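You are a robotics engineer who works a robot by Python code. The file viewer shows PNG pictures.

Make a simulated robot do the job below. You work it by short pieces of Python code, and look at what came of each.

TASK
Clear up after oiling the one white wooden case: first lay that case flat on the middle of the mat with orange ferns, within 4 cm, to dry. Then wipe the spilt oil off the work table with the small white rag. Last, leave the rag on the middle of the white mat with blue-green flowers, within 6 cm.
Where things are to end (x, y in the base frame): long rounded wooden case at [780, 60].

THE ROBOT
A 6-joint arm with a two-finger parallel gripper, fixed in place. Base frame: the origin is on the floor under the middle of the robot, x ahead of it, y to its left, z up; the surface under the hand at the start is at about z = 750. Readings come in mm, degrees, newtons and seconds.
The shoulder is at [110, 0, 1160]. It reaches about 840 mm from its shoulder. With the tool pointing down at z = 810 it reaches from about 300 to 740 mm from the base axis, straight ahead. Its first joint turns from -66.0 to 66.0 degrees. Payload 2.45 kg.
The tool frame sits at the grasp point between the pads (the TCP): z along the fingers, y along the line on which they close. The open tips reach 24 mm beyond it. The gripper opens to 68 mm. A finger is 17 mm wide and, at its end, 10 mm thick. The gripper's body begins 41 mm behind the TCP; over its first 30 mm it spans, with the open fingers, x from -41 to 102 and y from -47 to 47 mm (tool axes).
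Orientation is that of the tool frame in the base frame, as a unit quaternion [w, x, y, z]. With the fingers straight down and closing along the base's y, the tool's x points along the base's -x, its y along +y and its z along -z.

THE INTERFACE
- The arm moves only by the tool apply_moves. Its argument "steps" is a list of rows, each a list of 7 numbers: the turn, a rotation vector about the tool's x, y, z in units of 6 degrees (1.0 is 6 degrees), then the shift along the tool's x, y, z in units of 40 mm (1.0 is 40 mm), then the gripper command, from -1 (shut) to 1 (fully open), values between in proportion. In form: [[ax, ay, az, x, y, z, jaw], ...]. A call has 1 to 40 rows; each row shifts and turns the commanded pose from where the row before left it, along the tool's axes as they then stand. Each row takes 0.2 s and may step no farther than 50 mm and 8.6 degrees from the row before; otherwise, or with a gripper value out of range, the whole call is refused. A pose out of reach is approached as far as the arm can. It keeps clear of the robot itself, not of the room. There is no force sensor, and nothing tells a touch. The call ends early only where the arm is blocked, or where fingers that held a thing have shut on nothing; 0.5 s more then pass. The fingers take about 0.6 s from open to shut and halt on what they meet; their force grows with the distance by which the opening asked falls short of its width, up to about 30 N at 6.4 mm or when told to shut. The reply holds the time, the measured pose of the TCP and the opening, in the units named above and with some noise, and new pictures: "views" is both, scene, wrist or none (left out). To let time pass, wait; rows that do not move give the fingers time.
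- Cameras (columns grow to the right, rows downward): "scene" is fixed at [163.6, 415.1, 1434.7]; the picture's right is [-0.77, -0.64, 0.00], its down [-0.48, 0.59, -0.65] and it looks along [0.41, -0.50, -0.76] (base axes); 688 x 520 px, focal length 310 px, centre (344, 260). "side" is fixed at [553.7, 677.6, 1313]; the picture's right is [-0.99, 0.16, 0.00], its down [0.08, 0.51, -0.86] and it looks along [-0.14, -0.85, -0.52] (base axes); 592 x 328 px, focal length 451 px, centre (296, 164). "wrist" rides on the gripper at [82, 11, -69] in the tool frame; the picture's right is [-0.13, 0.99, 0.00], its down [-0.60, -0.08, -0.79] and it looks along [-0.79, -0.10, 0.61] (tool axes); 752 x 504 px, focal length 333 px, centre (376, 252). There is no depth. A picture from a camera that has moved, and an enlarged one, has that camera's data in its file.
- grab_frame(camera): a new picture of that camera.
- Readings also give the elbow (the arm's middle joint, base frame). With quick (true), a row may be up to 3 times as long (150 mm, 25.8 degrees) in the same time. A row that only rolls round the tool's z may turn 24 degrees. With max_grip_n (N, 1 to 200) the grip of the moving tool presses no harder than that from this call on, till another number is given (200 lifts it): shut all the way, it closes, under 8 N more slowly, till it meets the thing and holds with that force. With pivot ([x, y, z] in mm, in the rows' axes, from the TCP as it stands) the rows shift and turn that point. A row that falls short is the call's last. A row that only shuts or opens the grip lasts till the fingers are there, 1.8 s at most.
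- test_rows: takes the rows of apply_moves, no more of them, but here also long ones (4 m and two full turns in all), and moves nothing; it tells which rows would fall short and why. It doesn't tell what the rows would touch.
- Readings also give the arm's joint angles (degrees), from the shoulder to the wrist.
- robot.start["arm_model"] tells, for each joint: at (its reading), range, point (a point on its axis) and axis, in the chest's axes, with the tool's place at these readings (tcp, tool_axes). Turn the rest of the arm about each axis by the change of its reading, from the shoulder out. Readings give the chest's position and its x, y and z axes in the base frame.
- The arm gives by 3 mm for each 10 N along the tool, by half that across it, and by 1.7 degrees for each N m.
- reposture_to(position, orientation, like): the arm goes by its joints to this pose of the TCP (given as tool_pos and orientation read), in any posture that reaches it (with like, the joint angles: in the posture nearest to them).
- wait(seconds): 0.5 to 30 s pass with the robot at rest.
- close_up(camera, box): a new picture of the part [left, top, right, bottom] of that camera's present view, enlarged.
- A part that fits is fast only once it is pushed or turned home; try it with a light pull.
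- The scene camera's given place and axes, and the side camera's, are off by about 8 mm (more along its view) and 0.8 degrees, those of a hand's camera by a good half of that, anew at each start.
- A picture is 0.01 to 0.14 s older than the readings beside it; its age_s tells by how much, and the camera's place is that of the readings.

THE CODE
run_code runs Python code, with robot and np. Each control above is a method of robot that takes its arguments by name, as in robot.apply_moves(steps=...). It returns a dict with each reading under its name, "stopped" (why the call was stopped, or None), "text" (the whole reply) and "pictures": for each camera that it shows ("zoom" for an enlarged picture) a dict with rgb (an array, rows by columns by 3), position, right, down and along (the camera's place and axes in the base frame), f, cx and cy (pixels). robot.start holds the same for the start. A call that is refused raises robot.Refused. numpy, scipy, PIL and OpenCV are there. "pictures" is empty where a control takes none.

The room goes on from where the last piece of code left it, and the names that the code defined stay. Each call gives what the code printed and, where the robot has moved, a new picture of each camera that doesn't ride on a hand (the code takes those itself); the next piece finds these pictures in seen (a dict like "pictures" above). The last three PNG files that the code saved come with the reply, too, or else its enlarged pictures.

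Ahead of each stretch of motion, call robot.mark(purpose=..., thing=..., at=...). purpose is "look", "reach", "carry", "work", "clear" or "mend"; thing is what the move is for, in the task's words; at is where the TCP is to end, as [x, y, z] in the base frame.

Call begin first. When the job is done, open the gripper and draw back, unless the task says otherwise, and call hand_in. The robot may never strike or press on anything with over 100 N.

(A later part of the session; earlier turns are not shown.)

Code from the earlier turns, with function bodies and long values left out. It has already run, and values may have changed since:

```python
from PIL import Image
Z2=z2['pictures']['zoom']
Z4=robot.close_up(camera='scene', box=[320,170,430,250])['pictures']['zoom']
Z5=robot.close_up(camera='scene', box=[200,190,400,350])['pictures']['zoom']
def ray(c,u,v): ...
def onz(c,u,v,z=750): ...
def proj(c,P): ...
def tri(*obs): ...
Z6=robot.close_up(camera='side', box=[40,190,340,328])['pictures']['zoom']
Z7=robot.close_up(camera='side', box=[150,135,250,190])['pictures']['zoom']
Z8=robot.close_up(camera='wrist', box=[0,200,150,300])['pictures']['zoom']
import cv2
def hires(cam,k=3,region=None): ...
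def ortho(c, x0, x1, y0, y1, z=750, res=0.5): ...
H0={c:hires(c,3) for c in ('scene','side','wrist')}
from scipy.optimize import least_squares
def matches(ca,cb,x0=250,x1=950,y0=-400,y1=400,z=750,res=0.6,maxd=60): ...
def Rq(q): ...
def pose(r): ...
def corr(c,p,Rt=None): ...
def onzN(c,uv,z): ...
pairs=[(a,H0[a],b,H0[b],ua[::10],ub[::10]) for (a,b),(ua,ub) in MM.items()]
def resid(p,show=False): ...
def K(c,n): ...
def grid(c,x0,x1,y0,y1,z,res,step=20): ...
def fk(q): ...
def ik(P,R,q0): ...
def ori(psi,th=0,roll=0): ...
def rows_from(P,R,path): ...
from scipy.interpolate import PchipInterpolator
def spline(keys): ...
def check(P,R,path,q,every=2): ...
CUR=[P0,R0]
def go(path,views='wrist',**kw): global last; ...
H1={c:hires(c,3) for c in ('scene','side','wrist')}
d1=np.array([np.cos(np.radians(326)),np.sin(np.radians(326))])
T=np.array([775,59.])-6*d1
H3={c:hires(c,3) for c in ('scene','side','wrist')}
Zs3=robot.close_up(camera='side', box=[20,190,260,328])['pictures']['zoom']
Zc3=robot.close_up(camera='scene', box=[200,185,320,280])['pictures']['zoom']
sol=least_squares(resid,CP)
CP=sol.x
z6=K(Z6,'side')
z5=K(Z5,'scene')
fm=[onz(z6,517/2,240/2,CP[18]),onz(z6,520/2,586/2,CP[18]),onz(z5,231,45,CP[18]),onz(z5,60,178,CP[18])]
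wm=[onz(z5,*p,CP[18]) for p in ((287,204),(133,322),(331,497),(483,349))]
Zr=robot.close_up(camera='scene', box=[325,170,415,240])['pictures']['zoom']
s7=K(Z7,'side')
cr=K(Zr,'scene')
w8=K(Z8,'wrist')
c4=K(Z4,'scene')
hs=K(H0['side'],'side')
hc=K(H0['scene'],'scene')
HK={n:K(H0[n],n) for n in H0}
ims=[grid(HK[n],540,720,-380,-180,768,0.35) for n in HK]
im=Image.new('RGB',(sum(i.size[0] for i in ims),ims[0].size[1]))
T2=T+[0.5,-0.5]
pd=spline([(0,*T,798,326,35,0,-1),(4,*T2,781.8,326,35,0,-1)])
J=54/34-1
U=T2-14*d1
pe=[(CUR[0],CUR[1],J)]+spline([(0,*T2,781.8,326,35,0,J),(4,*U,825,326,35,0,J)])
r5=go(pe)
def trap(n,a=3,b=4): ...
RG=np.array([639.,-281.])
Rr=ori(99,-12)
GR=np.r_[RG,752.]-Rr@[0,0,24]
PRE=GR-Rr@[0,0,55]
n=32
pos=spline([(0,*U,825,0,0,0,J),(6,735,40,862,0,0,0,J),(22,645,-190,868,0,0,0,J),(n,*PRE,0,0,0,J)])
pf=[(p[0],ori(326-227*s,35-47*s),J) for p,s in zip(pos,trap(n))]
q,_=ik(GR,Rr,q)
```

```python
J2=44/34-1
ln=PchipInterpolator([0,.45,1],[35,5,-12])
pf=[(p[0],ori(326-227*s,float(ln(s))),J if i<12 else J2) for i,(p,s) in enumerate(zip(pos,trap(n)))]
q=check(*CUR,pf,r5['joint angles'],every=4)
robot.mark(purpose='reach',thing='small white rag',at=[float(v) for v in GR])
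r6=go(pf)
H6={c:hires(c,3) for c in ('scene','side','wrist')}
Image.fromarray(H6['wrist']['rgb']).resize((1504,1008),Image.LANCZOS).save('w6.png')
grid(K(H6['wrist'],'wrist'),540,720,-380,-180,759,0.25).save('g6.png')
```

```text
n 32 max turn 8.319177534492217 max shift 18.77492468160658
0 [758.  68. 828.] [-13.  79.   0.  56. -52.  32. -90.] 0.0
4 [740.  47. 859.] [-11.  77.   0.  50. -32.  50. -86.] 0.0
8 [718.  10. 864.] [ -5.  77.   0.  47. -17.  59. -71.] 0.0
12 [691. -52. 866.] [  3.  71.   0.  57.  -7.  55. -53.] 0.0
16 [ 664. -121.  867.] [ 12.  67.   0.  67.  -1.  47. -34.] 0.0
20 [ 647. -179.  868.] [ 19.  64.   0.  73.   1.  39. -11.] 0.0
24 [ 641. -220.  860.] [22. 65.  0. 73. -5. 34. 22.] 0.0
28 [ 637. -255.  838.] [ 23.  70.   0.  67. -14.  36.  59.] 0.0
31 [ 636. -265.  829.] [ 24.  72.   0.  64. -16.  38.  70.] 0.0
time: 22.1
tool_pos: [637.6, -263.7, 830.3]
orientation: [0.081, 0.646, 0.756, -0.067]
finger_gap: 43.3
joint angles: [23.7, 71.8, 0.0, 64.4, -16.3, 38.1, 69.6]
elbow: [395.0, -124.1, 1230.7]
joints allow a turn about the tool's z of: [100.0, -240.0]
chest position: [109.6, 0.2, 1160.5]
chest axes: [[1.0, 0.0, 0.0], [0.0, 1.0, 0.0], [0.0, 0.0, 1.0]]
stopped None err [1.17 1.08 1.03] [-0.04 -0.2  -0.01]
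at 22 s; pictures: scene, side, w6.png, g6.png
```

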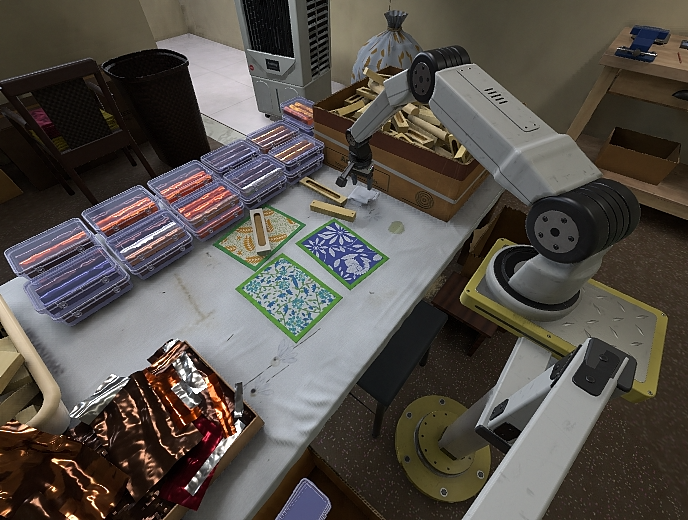

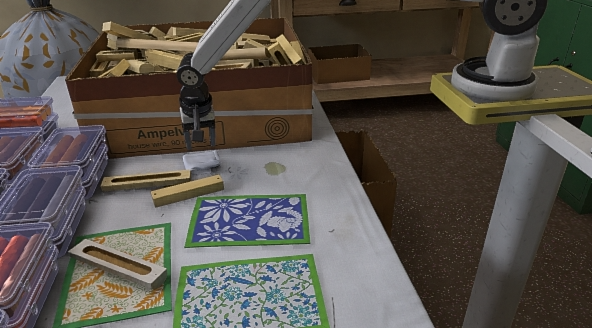

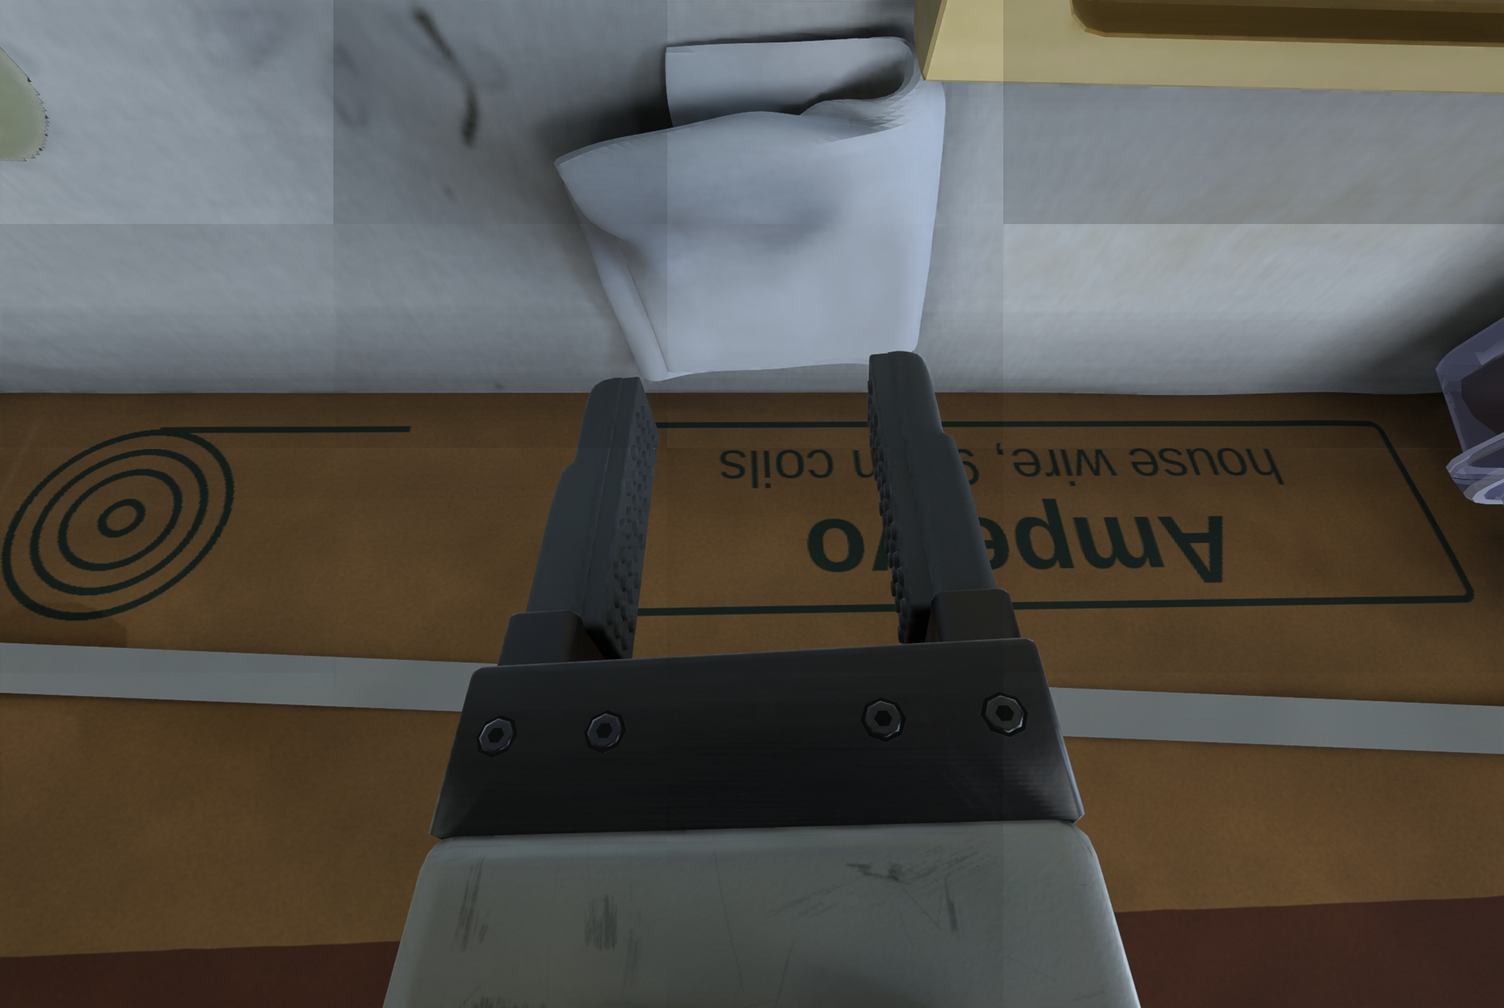

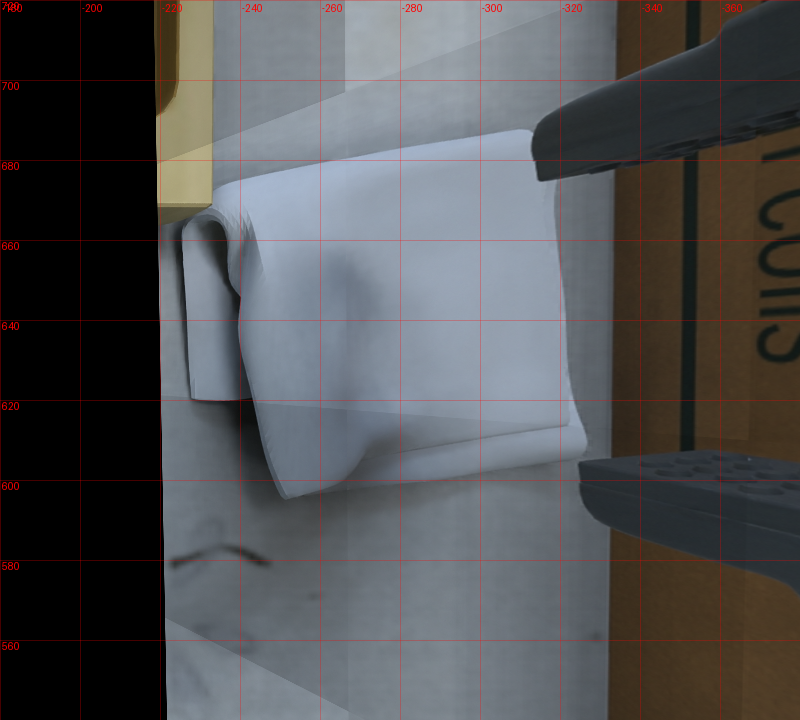

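```python
pg=spline([(0,*PRE,99,-12,0,J2),(7,*GR,99,-12,0,J2)])
r7=go(pg)
Image.fromarray(r7['pictures']['wrist']['rgb']).save('w7.png')
z=robot.close_up(camera='side', box=[150,125,250,185])['pictures']['zoom'];Image.fromarray(z['rgb']).resize((1184,656),Image.LANCZOS).save('s7.png')
```

```text
time: 23.9
tool_pos: [639.3, -275.6, 780.3]
orientation: [0.083, 0.645, 0.757, -0.064]
finger_gap: 42.9
joint angles: [24.6, 80.8, 0.0, 55.7, -16.1, 37.3, 68.5]
elbow: [397.8, -132.7, 1183.0]
joints allow a turn about the tool's z of: [100.0, -240.0]
chest position: [109.4, 0.3, 1160.5]
chest axes: [[1.0, 0.0, 0.0002], [0.0, 1.0, -0.0001], [-0.0002, 0.0001, 1.0]]
stopped None err [1.08 0.47 4.82] [ 0.07 -0.58  0.2 ]
at 24 s; pictures: scene, side, w7.png, s7.png
```

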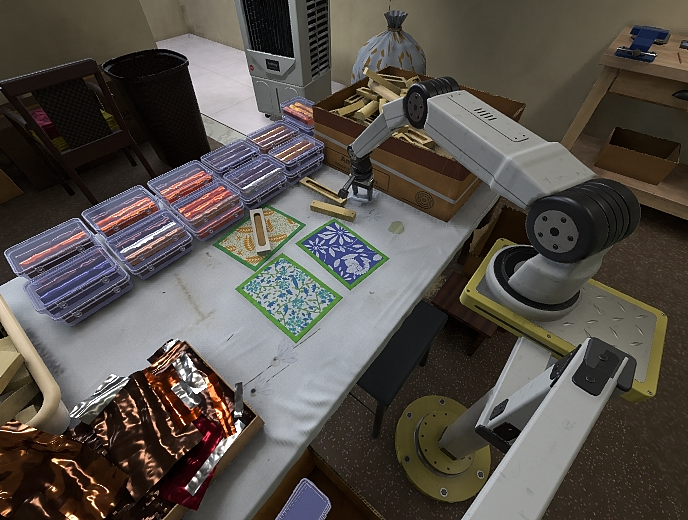

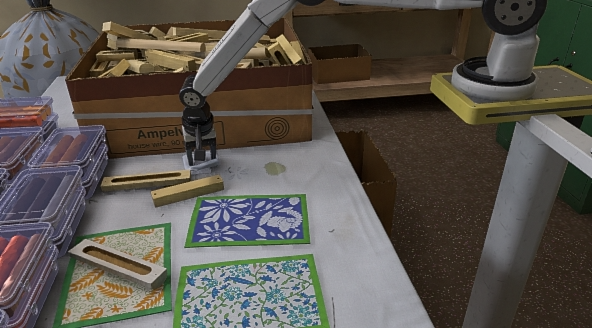

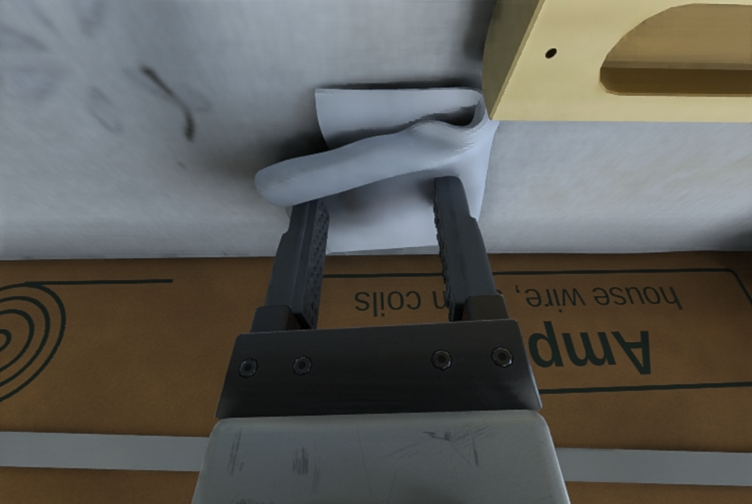

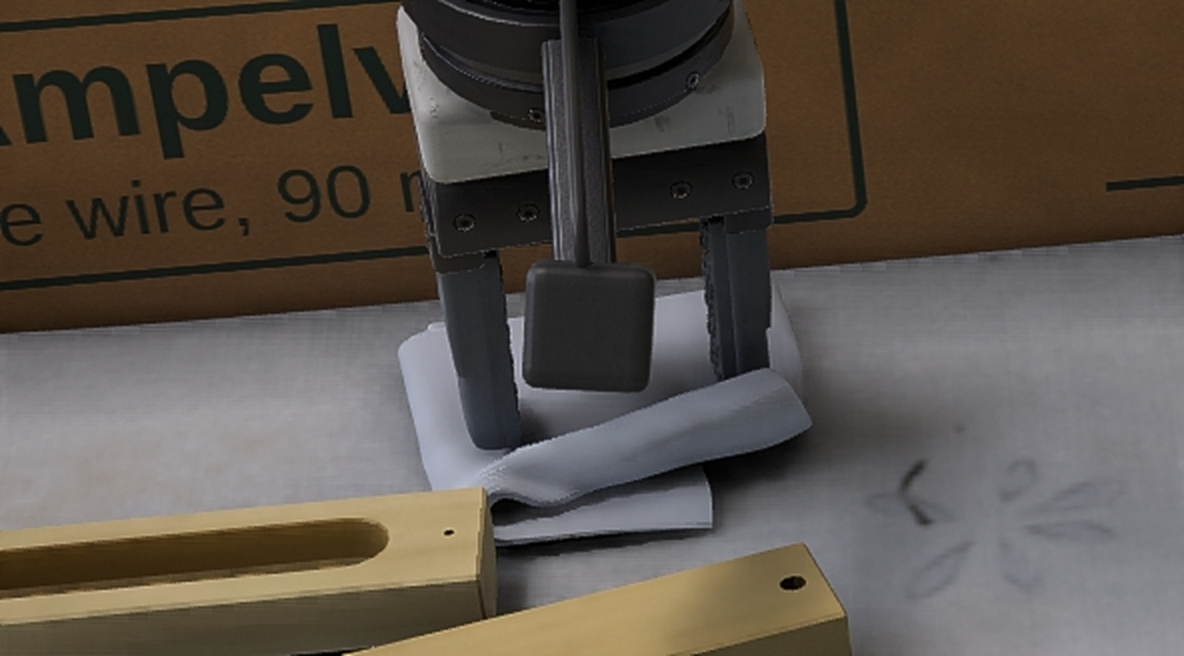

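```python
r8=go([(CUR[0],CUR[1],-1)],max_grip_n=200)
Image.fromarray(r8['pictures']['wrist']['rgb']).save('w8.png')
z=robot.close_up(camera='side', box=[150,125,250,185])['pictures']['zoom'];Image.fromarray(z['rgb']).resize((1184,656),Image.LANCZOS).save('s8.png')
z=robot.close_up(camera='scene', box=[325,165,405,225])['pictures']['zoom'];Image.fromarray(z['rgb']).save('c8.png')
```

```text
time: 29.0
tool_pos: [638.9, -276.3, 780.7]
orientation: [0.084, 0.646, 0.755, -0.069]
finger_gap: 6.5
joint angles: [24.6, 80.9, 0.0, 55.4, -16.5, 37.8, 69.0]
elbow: [399.7, -130.6, 1180.9]
joints allow a turn about the tool's z of: [100.0, -240.0]
chest position: [109.5, 0.3, 1160.5]
chest axes: [[1.0, 0.0, 0.0001], [0.0, 1.0, -0.0001], [-0.0001, 0.0001, 1.0]]
stopped None err [ 0.68 -0.23  5.22] [-0.44 -0.32 -0.08]
at 29 s; pictures: scene, side, w8.png, s8.png, c8.png
```

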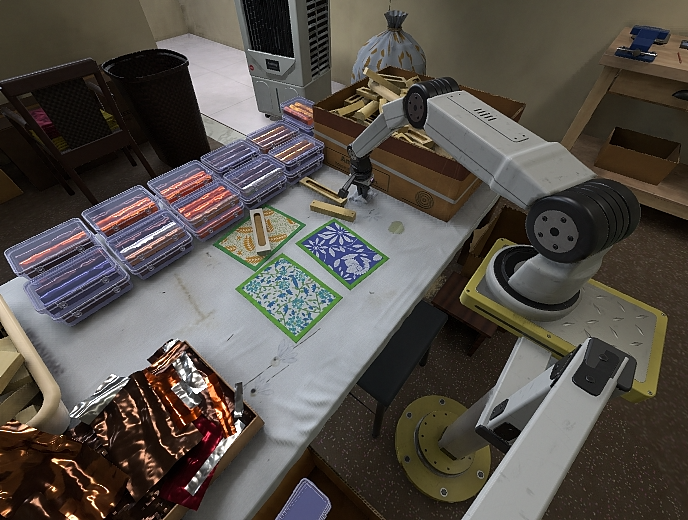

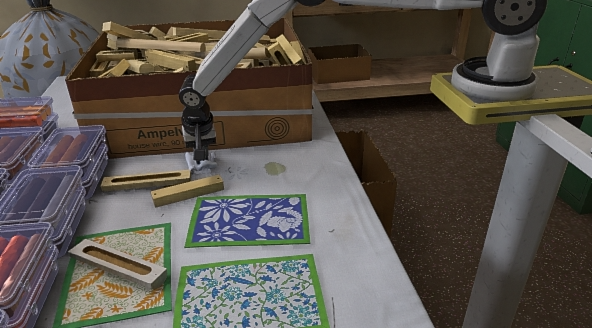

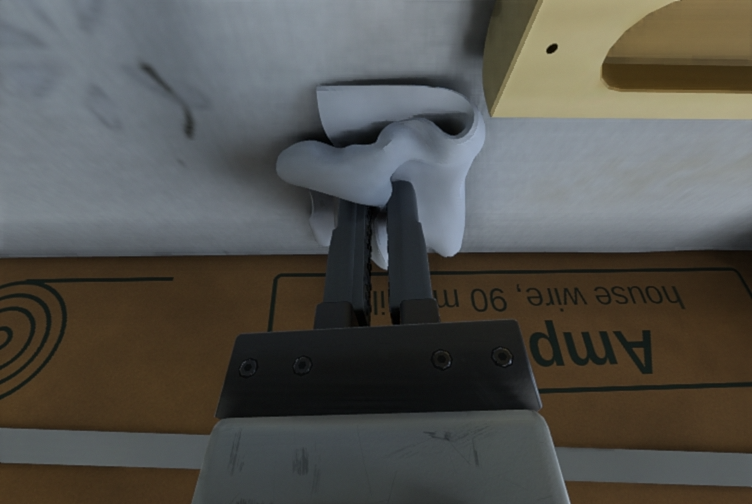

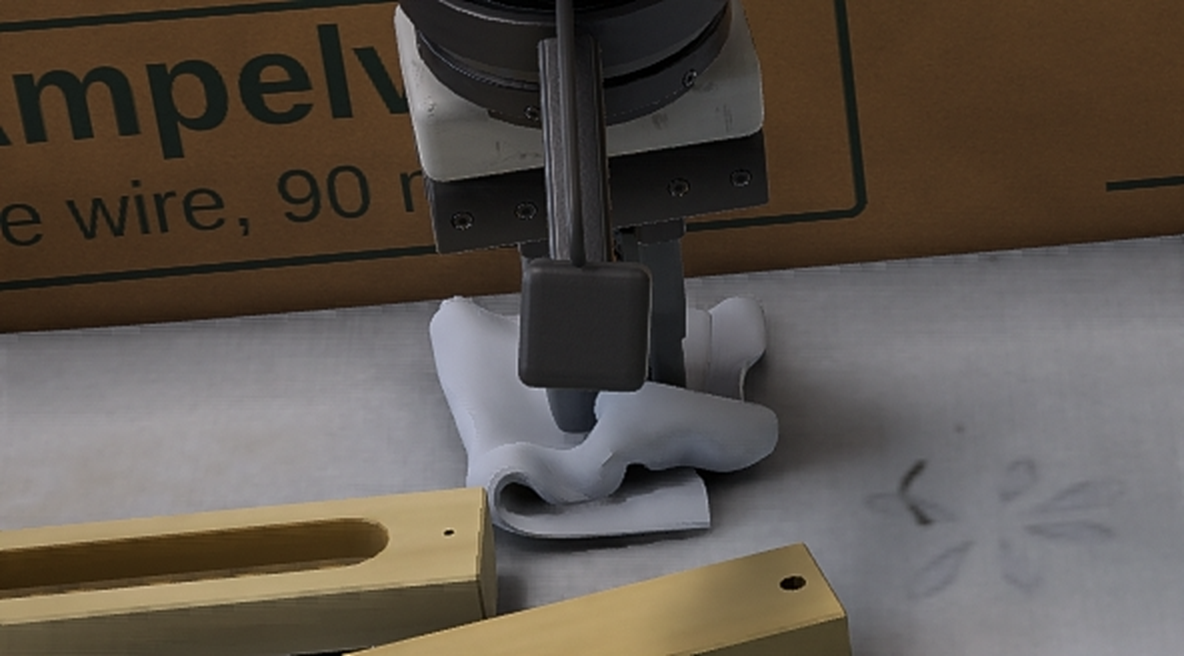

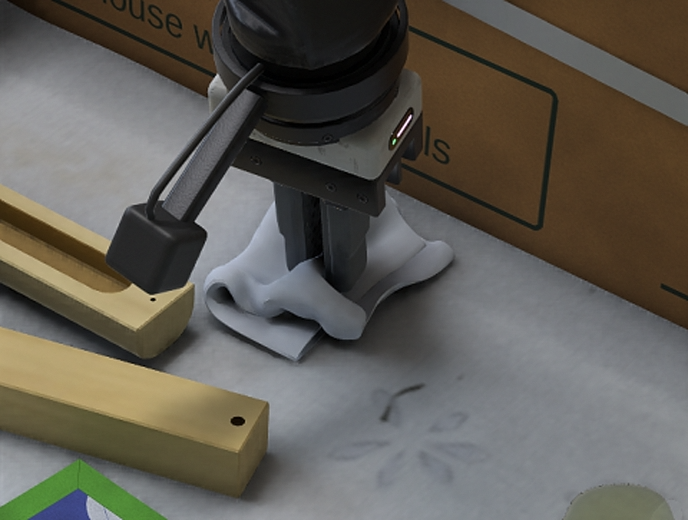

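```python
A=np.array([392,-227,832.])
ph=spline([(0,*GR,99,-12,0,-1),(4,GR[0]-10,GR[1]+3,822,99,-12,0,-1),(10,520,-248,850,94.5,-7,0,-1),(17,*A,90,-3,0,-1)])
q=check(*CUR,ph,r8['joint angles'],every=4)
print(ik(np.array([410,-227,778.]),ori(90,-3),q))
robot.mark(purpose='carry',thing='small white rag',at=[float(v) for v in A])
r9=go(ph)
def shots(r,tag,sb=[215,115,365,205],cb=[355,185,455,265]):
    Image.fromarray(r['pictures']['wrist']['rgb']).save(f'w{tag}.png')
    zs=robot.close_up(camera='side', box=sb)['pictures']['zoom'];Image.fromarray(zs['rgb']).resize((1184,656),Image.LANCZOS).save(f's{tag}.png')
    zc=robot.close_up(camera='scene', box=cb)['pictures']['zoom'];Image.fromarray(zc['rgb']).save(f'c{tag}.png')
    return K(zs,'side'),K(zc,'scene'),K(r['pictures']['wrist'],'wrist')
v9=shots(r9,9)
```

```text
n 17 max turn 1.4846575289944817 max shift 24.832828095084135
0 [ 637. -276.  781.] [ 25.  81.   0.  56. -16.  38.  69.] 0.0
4 [ 620. -271.  829.] [ 25.  70.   0.  68. -17.  36.  69.] 0.0
8 [ 540. -252.  849.] [ 28.  58.   0.  91. -14.  27.  69.] 0.0
12 [ 452. -236.  843.] [ 33.  52.   0. 109. -13.  17.  68.] 0.0
16 [ 392. -227.  832.] [ 38.  50.   0. 118. -14.  10.  67.] 0.0
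(array([ 35.98,  60.88,   0.  , 110.39, -19.26,   7.38,  73.1 ]), np.float64(3.263091867198552e-05))
time: 32.7
tool_pos: [392.0, -226.7, 831.8]
orientation: [0.019, 0.706, 0.708, -0.02]
finger_gap: 5.6
joint angles: [37.5, 50.2, 0.0, 118.8, -15.4, 9.3, 67.4]
elbow: [318.2, -160.0, 1341.4]
joints allow a turn about the tool's z of: [110.0, -240.0]
chest position: [109.6, 0.2, 1160.5]
chest axes: [[1.0, 0.0, 0.0], [0.0, 1.0, 0.0], [0.0, 0.0, 1.0]]
stopped None err [ 0.   0.3 -0.2] [-0.16  0.09  0.16]
at 33 s; pictures: scene, side, w9.png, s9.png, c9.png
```

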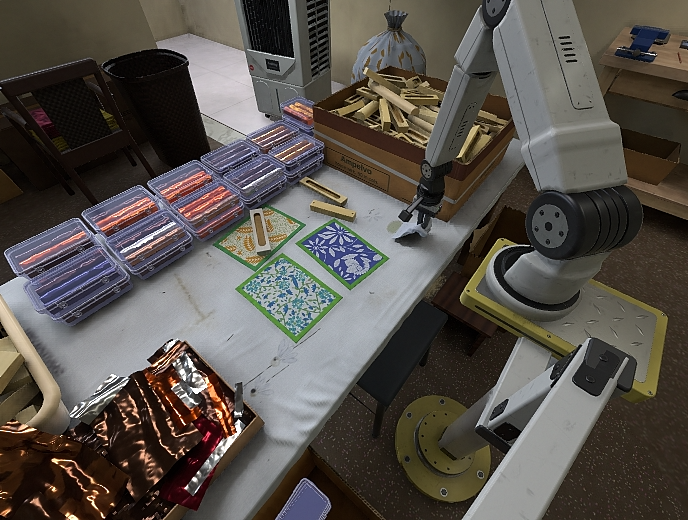

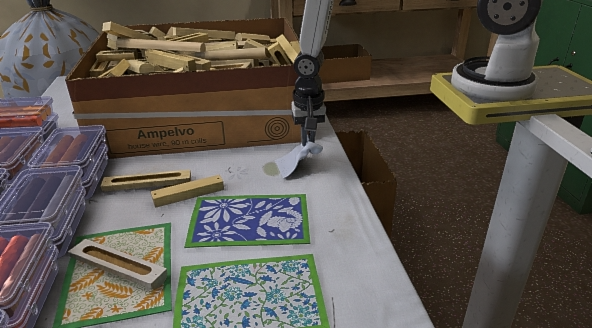

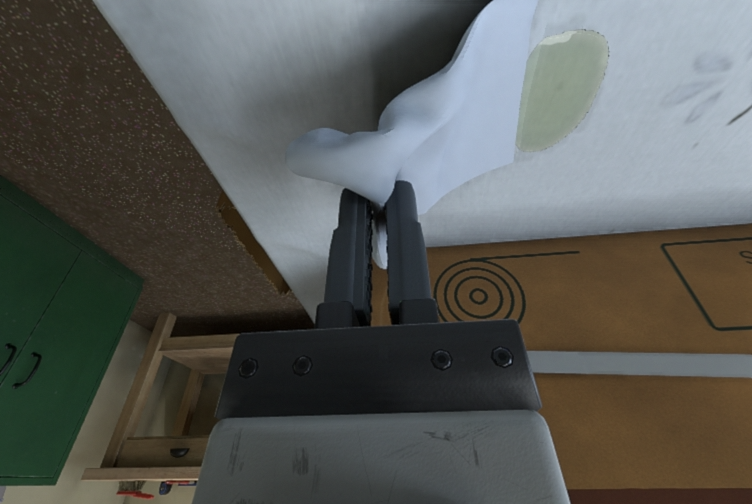

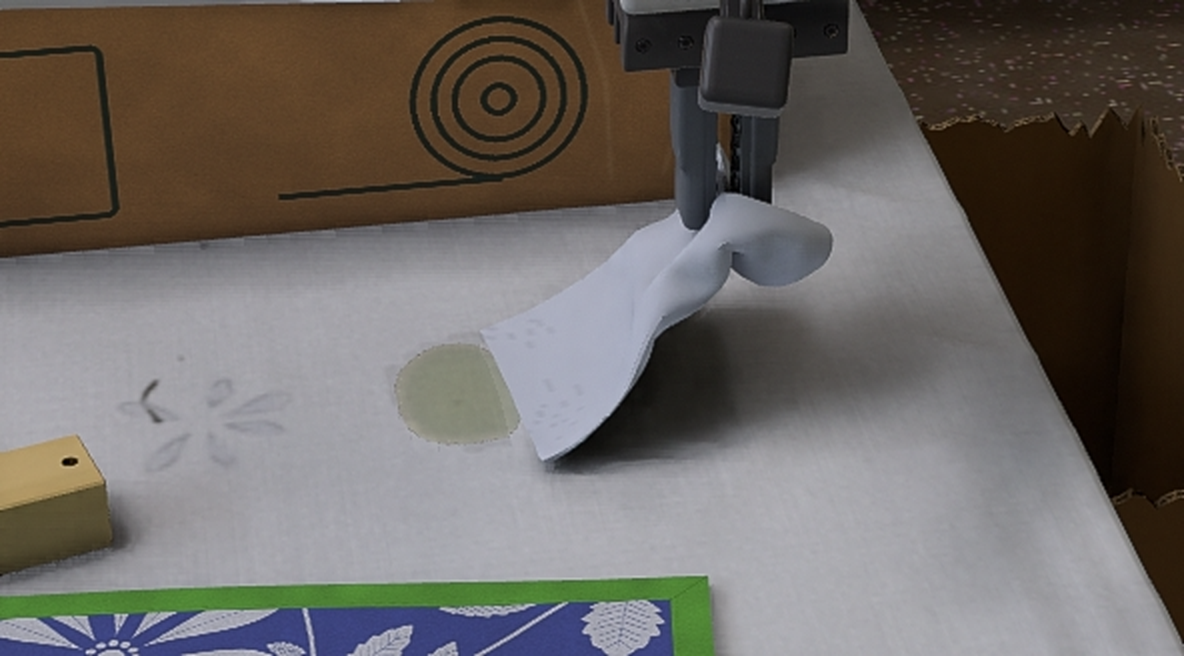

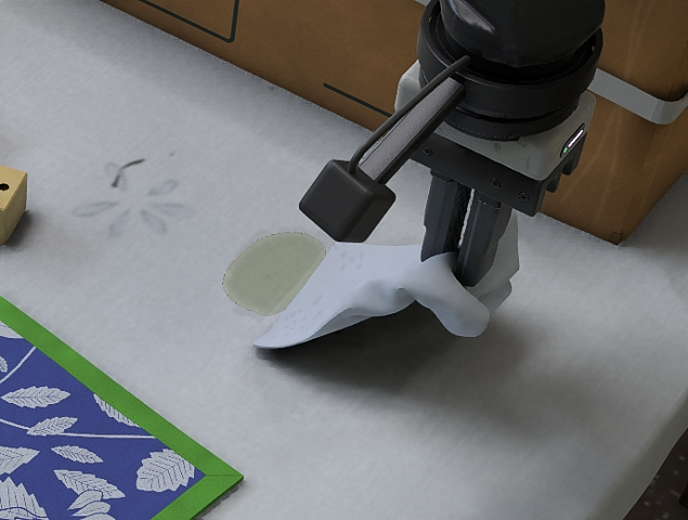

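```python
Zw9=K(robot.close_up(camera='wrist', box=[420,0,690,180])['pictures']['zoom'],'wrist')
Image.fromarray(Zw9['rgb']).save('zw9.png')
def row(ims,fn):
    im=Image.new('RGB',(sum(i.size[0] for i in ims),ims[0].size[1]));x=0
    for a in ims: im.paste(a,(x,0));x+=a.size[0]
    im.save(fn)
row([grid(c,360,600,-310,-150,749.5,0.35) for c in (K(Zr,'scene'),v9[1],v9[0])],'g9.png')
print(tri((v9[0],543/2,461/2),(v9[1],253,346)),tri((v9[0],480/2,331/2),(v9[1],333,241),(v9[2],514,162)))
```

```text
(array([ 455. , -175.1,  753.9]), [0.3, 0.3]) (array([ 465.1, -262.6,  751.7]), [1.1, 1.9, 2.9])
at 33 s; pictures: zw9.png, g9.png
```

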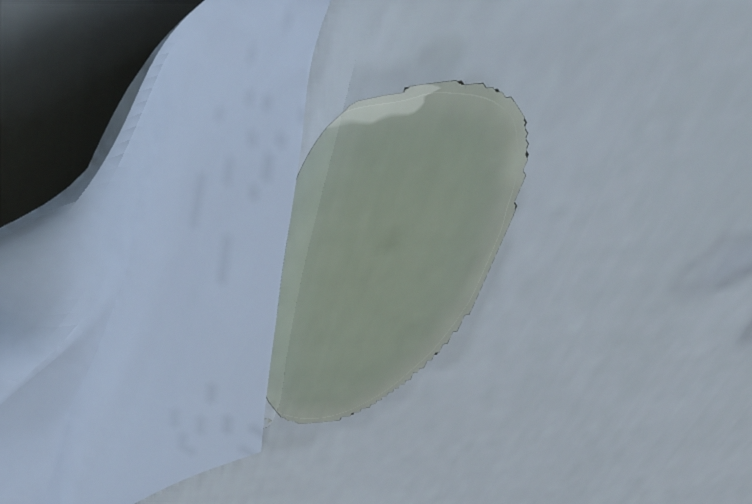

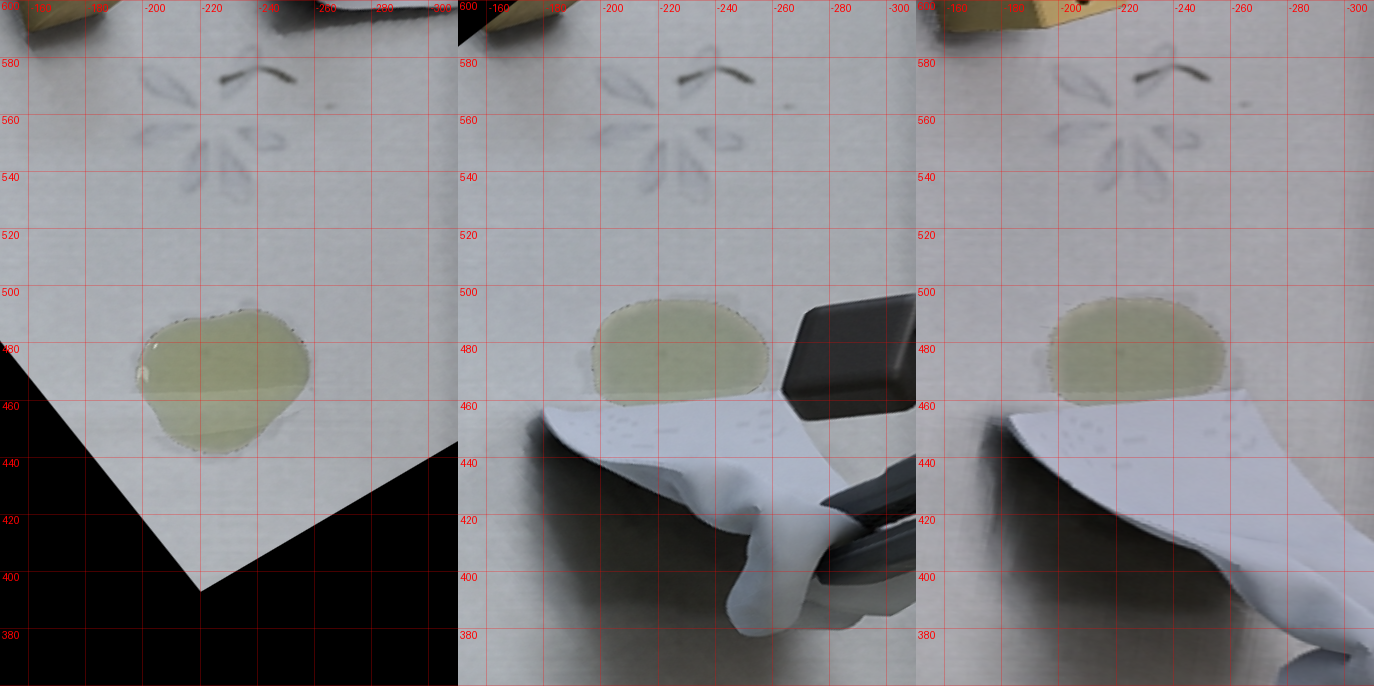

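```python
pw=spline([(0,*A,90,-3,0,-1),(6,412,-238,778,90,-6,0,-1),(8,428,-241,775,90,-6,0,-1),(16,494,-240,775,90,-6,0,-1),(18,497,-230,775,90,-6,0,-1),(20,488,-222,775,90,-6,0,-1),(27,425,-224,775,90,-6,0,-1),(34,365,-231,775.5,90,-7,0,-1)])
q=check(*CUR,pw,r9['joint angles'],every=2)
print(robot.test_rows(steps=rows_from(*CUR,pw))['text'])
```

```text
n 34 max turn 0.7222200000000001 max shift 13.549766581015334
0 [ 393. -228.  828.] [ 38.  51.   0. 118. -16.   9.  68.] 0.0
2 [ 398. -231.  807.] [ 37.  55.   0. 115. -28.   8.  81.] 0.0
4 [ 407. -236.  784.] [ 36.  60.   0. 111. -41.   7.  95.] 0.0
6 [ 419. -240.  776.] [ 36.  62.   0. 108. -37.   8.  91.] 0.0
8 [ 437. -241.  775.] [ 34.  63.   0. 105. -29.  10.  84.] 0.0
10 [ 457. -241.  775.] [ 33.  64.   0. 101. -24.  13.  80.] 0.0
12 [ 476. -241.  775.] [ 31.  65.   0.  98. -20.  15.  78.] 0.0
14 [ 490. -240.  775.] [ 30.  66.   0.  95. -18.  17.  77.] 0.0
16 [ 496. -236.  775.] [ 29.  66.   0.  94. -18.  18.  77.] 0.0
18 [ 494. -225.  775.] [ 28.  65.   0.  96. -19.  17.  80.] 0.0
20 [ 481. -222.  775.] [ 29.  64.   0.  99. -21.  15.  82.] 0.0
22 [ 464. -222.  775.] [ 30.  63.   0. 102. -25.  12.  84.] 0.0
24 [ 444. -223.  775.] [ 31.  63.   0. 106. -31.  10.  89.] 0.0
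26 [ 425. -224.  775.] [ 33.  62.   0. 109. -40.   8.  96.] 0.0
28 [ 404. -226.  775.] [ 35.  61.   0. 112. -58.   6. 113.] 0.0
30 [ 382. -229.  775.] [ 37.  61.   0. 115. -89.   5. 141.] 0.0
32 [ 367. -231.  775.] [  39.   60.    0.  117. -110.    6.  161.] 0.0
33 [ 365. -231.  776.] [  39.   60.    0.  118. -113.    6.  164.] 0.0
every row is in reach
at 33 s; pictures: scene, side
```

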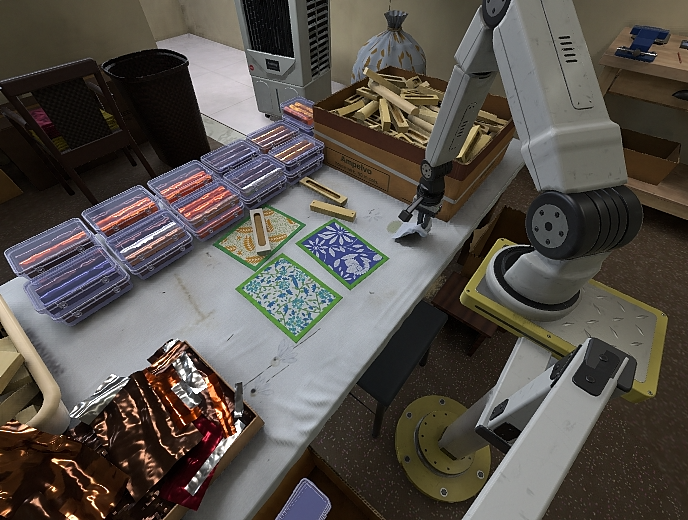

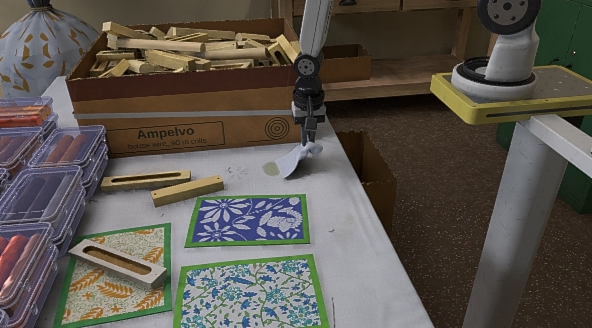

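```python
pw=spline([(0,*A,90,-3,0,-1),(6,416,-238,779,90,-1,9,-1),(8,432,-241,775.7,90,-1,9,-1),(17,499,-238,775.7,90,-1,9,-1)])
q=check(*CUR,pw,r9['joint angles'],every=3)
print(ik(np.array([365,-230,776.]),ori(90,-1,9),q))
robot.mark(purpose='work',thing='spilt oil',at=[499.,-238.,775.7])
r10=go(pw)
v10=shots(r10,10,sb=[195,115,345,205],cb=[345,180,445,260])
```

```text
n 17 max turn 2.219520699069959 max shift 13.596845687143766
0 [ 393. -228.  828.] [ 38.  51.   0. 118. -15.  10.  67.] 0.0
3 [ 405. -234.  795.] [ 36.  59.   0. 108. -17.  18.  70.] 0.0
6 [ 423. -240.  777.] [ 35.  64.   0. 101. -15.  23.  70.] 0.0
9 [ 450. -241.  776.] [ 33.  65.   0.  96. -13.  26.  69.] 0.0
12 [ 479. -239.  776.] [ 31.  67.   0.  90. -11.  30.  69.] 0.0
15 [ 497. -238.  776.] [ 30.  69.   0.  86. -10.  33.  69.] 0.0
16 [ 499. -238.  776.] [ 29.  69.   0.  86. -10.  33.  69.] 0.0
(array([ 38.76,  61.25,   0.  , 111.55, -25.45,  15.02,  76.36]), np.float64(4.0864730650711294e-05))
time: 36.5
tool_pos: [497.2, -238.8, 781.8]
orientation: [-0.051, 0.704, 0.705, -0.064]
finger_gap: 5.5
joint angles: [29.5, 67.8, 0.0, 86.4, -9.7, 33.8, 69.0]
elbow: [374.3, -150.1, 1252.4]
joints allow a turn about the tool's z of: [100.0, -240.0]
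chest position: [109.2, 0.3, 1160.5]
chest axes: [[1.0, 0.0, 0.0003], [0.0, 1.0, -0.0001], [-0.0003, 0.0001, 1.0]]
stopped None err [-1.8 -0.8  6.1] [-0.04  0.33  0.16]
at 37 s; pictures: scene, side, w10.png, s10.png, c10.png
```

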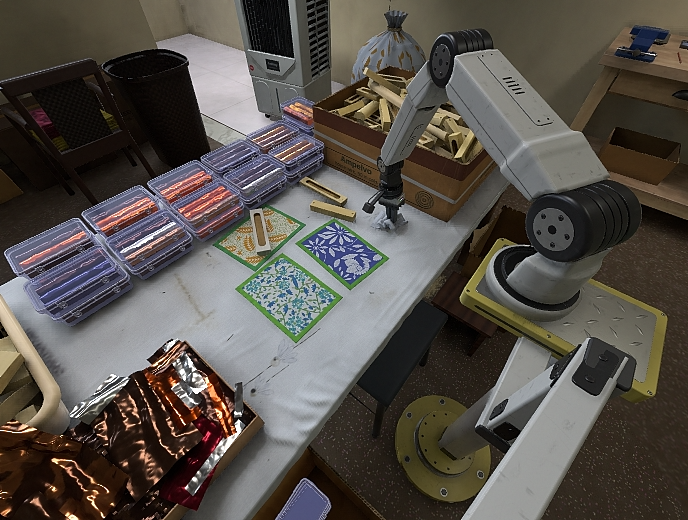

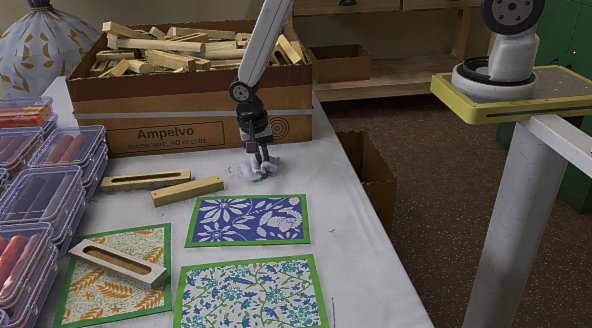

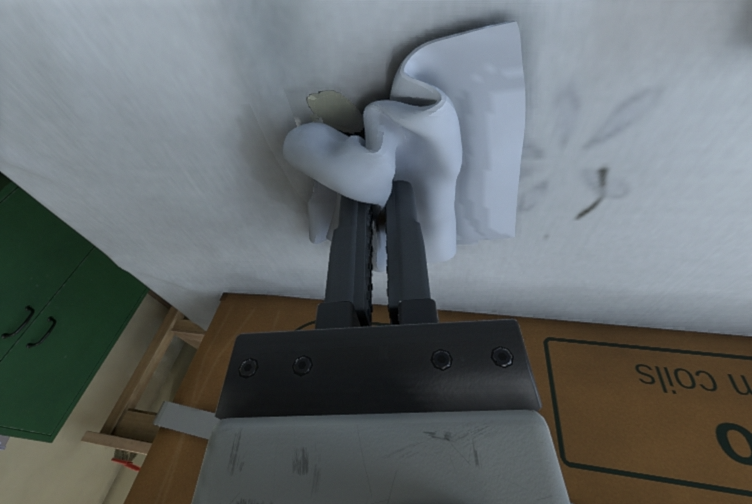

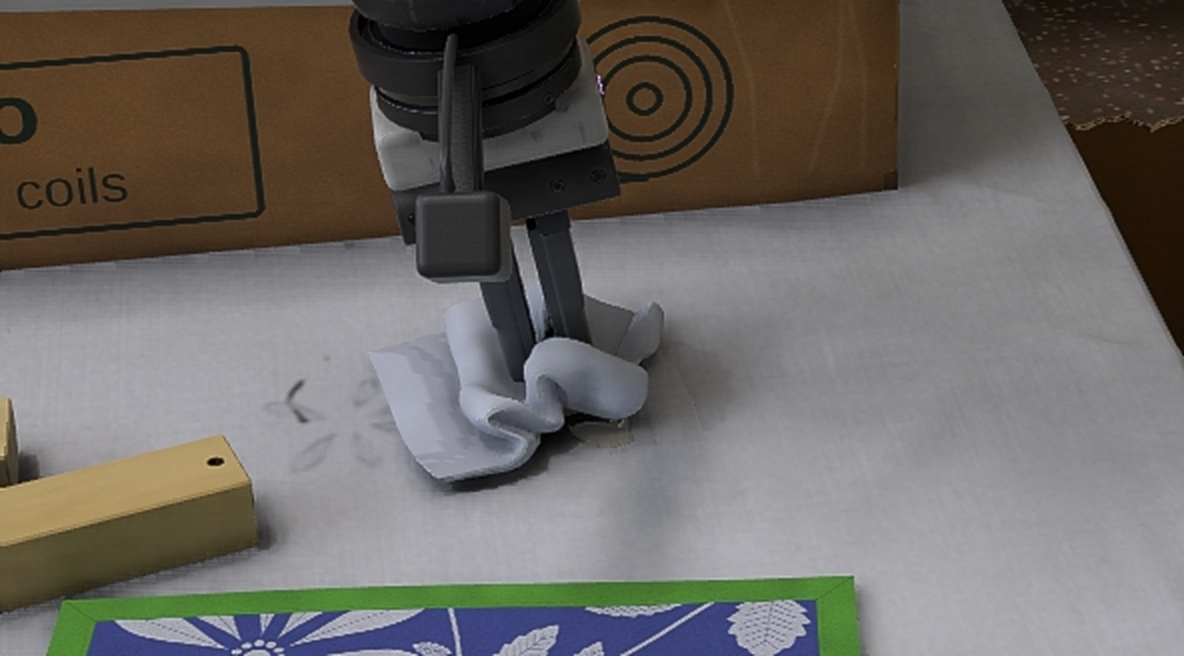

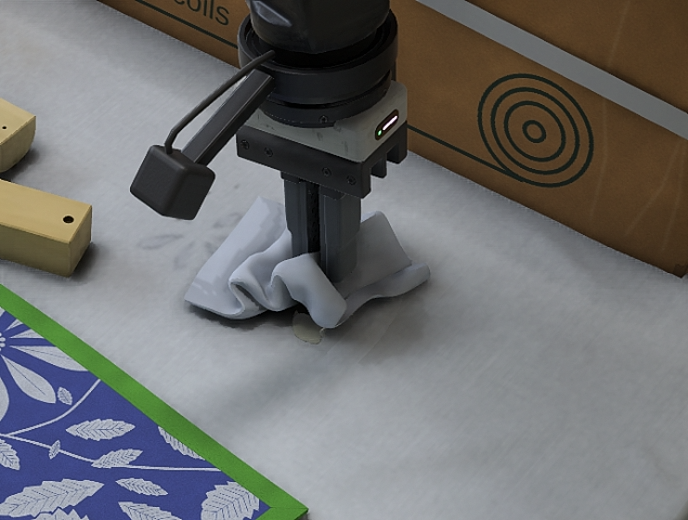

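```python
print(onz(v10[1],308,328,749.5),onz(v10[2],333,108,749.5))
pw2=spline([(0,499,-238,775.7,90,-1,9,-1),(2,510,-230,778,90,-1,9,-1),(4,512,-216,778,90,-1,9,-1),(6,502,-208,777.7,90,-1,9,-1),(14,440,-210,776.5,90,-1,9,-1),(22,368,-222,776.5,90,-1,9,-1)])
robot.mark(purpose='work',thing='spilt oil',at=[368.,-222.,776.5])
r11=go(pw2)
v11=shots(r11,11,sb=[205,115,355,205],cb=[355,185,455,265])
```

```text
[ 478.57 -203.5   749.5 ] [ 480.1  -204.94  749.5 ]
time: 41.4
tool_pos: [371.6, -221.8, 778.9]
orientation: [-0.047, 0.704, 0.706, -0.061]
finger_gap: 6.1
joint angles: [37.1, 60.6, 0.0, 112.1, -24.4, 14.9, 76.8]
elbow: [341.6, -174.0, 1290.7]
joints allow a turn about the tool's z of: [90.0, -250.0]
chest position: [109.6, 0.2, 1160.5]
chest axes: [[1.0, 0.0, 0.0], [0.0, 1.0, 0.0], [0.0, 0.0, 1.0]]
stopped None err [3.6 0.2 2.4] [-0.12 -0.24  0.25]
at 41 s; pictures: scene, side, w11.png, s11.png, c11.png
```

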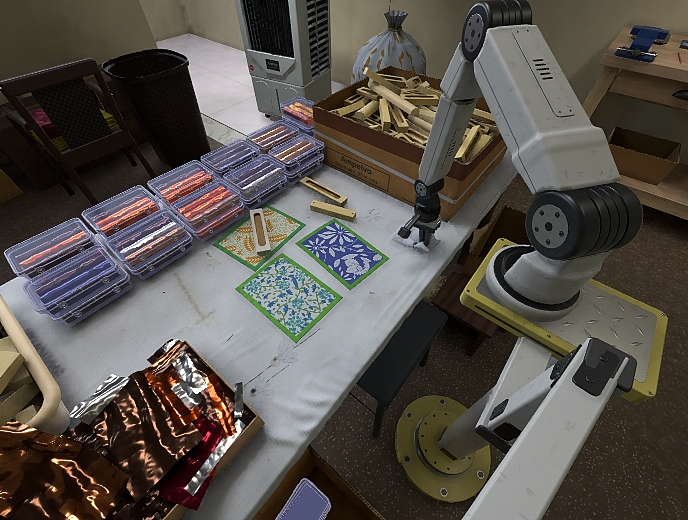

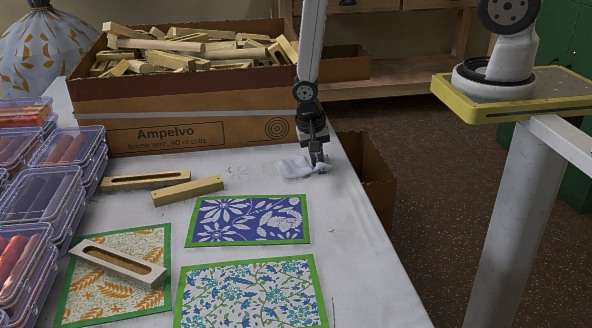

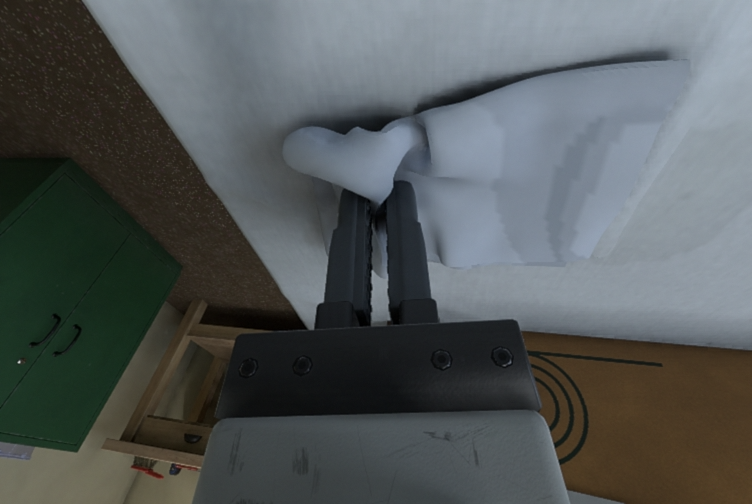

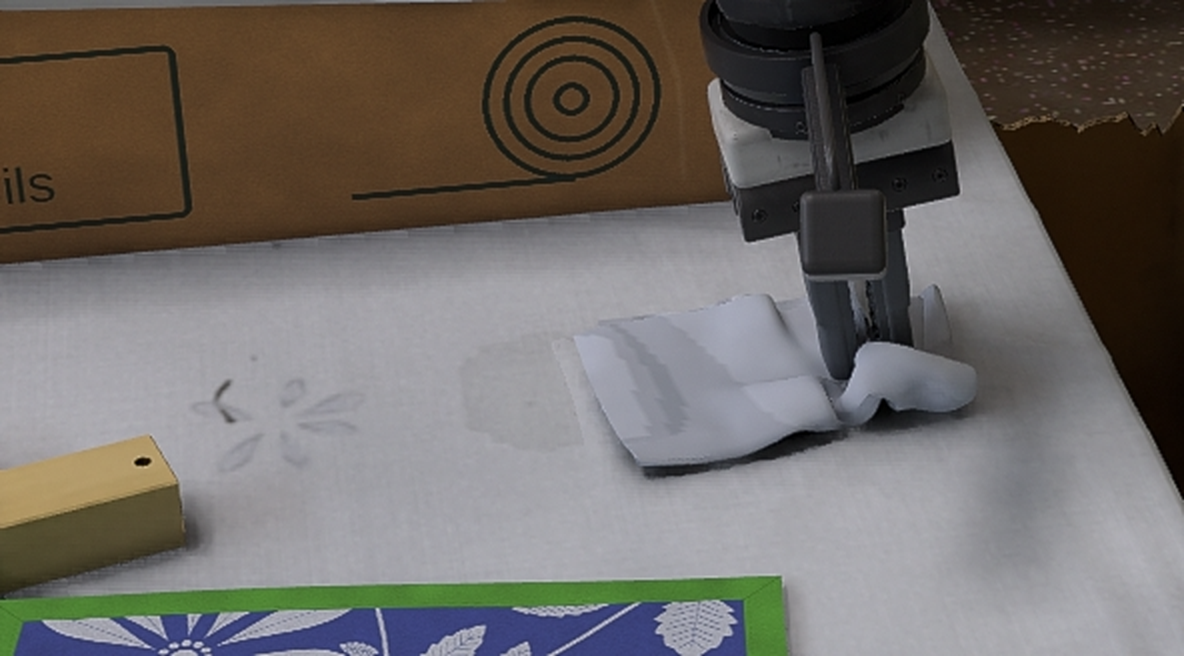

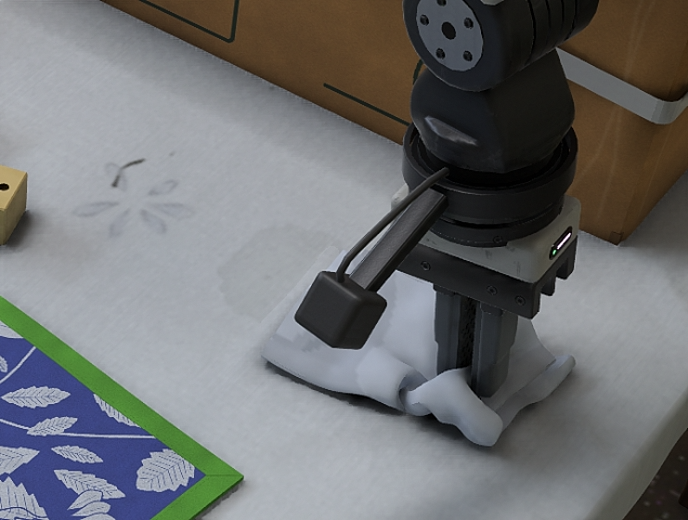

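```python
def avgzoom(cam,box,n=4):
    zs=[robot.close_up(camera=cam,box=box)['pictures']['zoom'] for _ in range(n)]
    z=dict(zs[0]);z['rgb']=np.mean([a['rgb'] for a in zs],0).astype(np.float32);return K(z,cam)
def enh(c,x0=400,x1=560,y0=-300,y1=-160,g=6,res=0.3):
    o=ortho(c,x0,x1,y0,y1,749.5,res).astype(np.float32);o=cv2.GaussianBlur(o,(0,0),1.5)
    m=np.median(o[:o.shape[0]//2].reshape(-1,3),0)
    return Image.fromarray(np.clip((o-m)*g+150,0,255).astype(np.uint8))
e1=avgzoom('side',[225,140,325,195]);e2=avgzoom('scene',[345,185,455,265]);e3=avgzoom('wrist',[502,60,752,330])
row([enh(c) for c in (e1,e2,e3)],'e11.png')
Image.fromarray(e3['rgb'].astype(np.uint8)).save('e11w.png')
row([enh(c) for c in (K(Z2,'side'),v9[0],v10[0])],'e10.png')
```

```text
at 41 s; pictures: e11.png, e11w.png, e10.png
```

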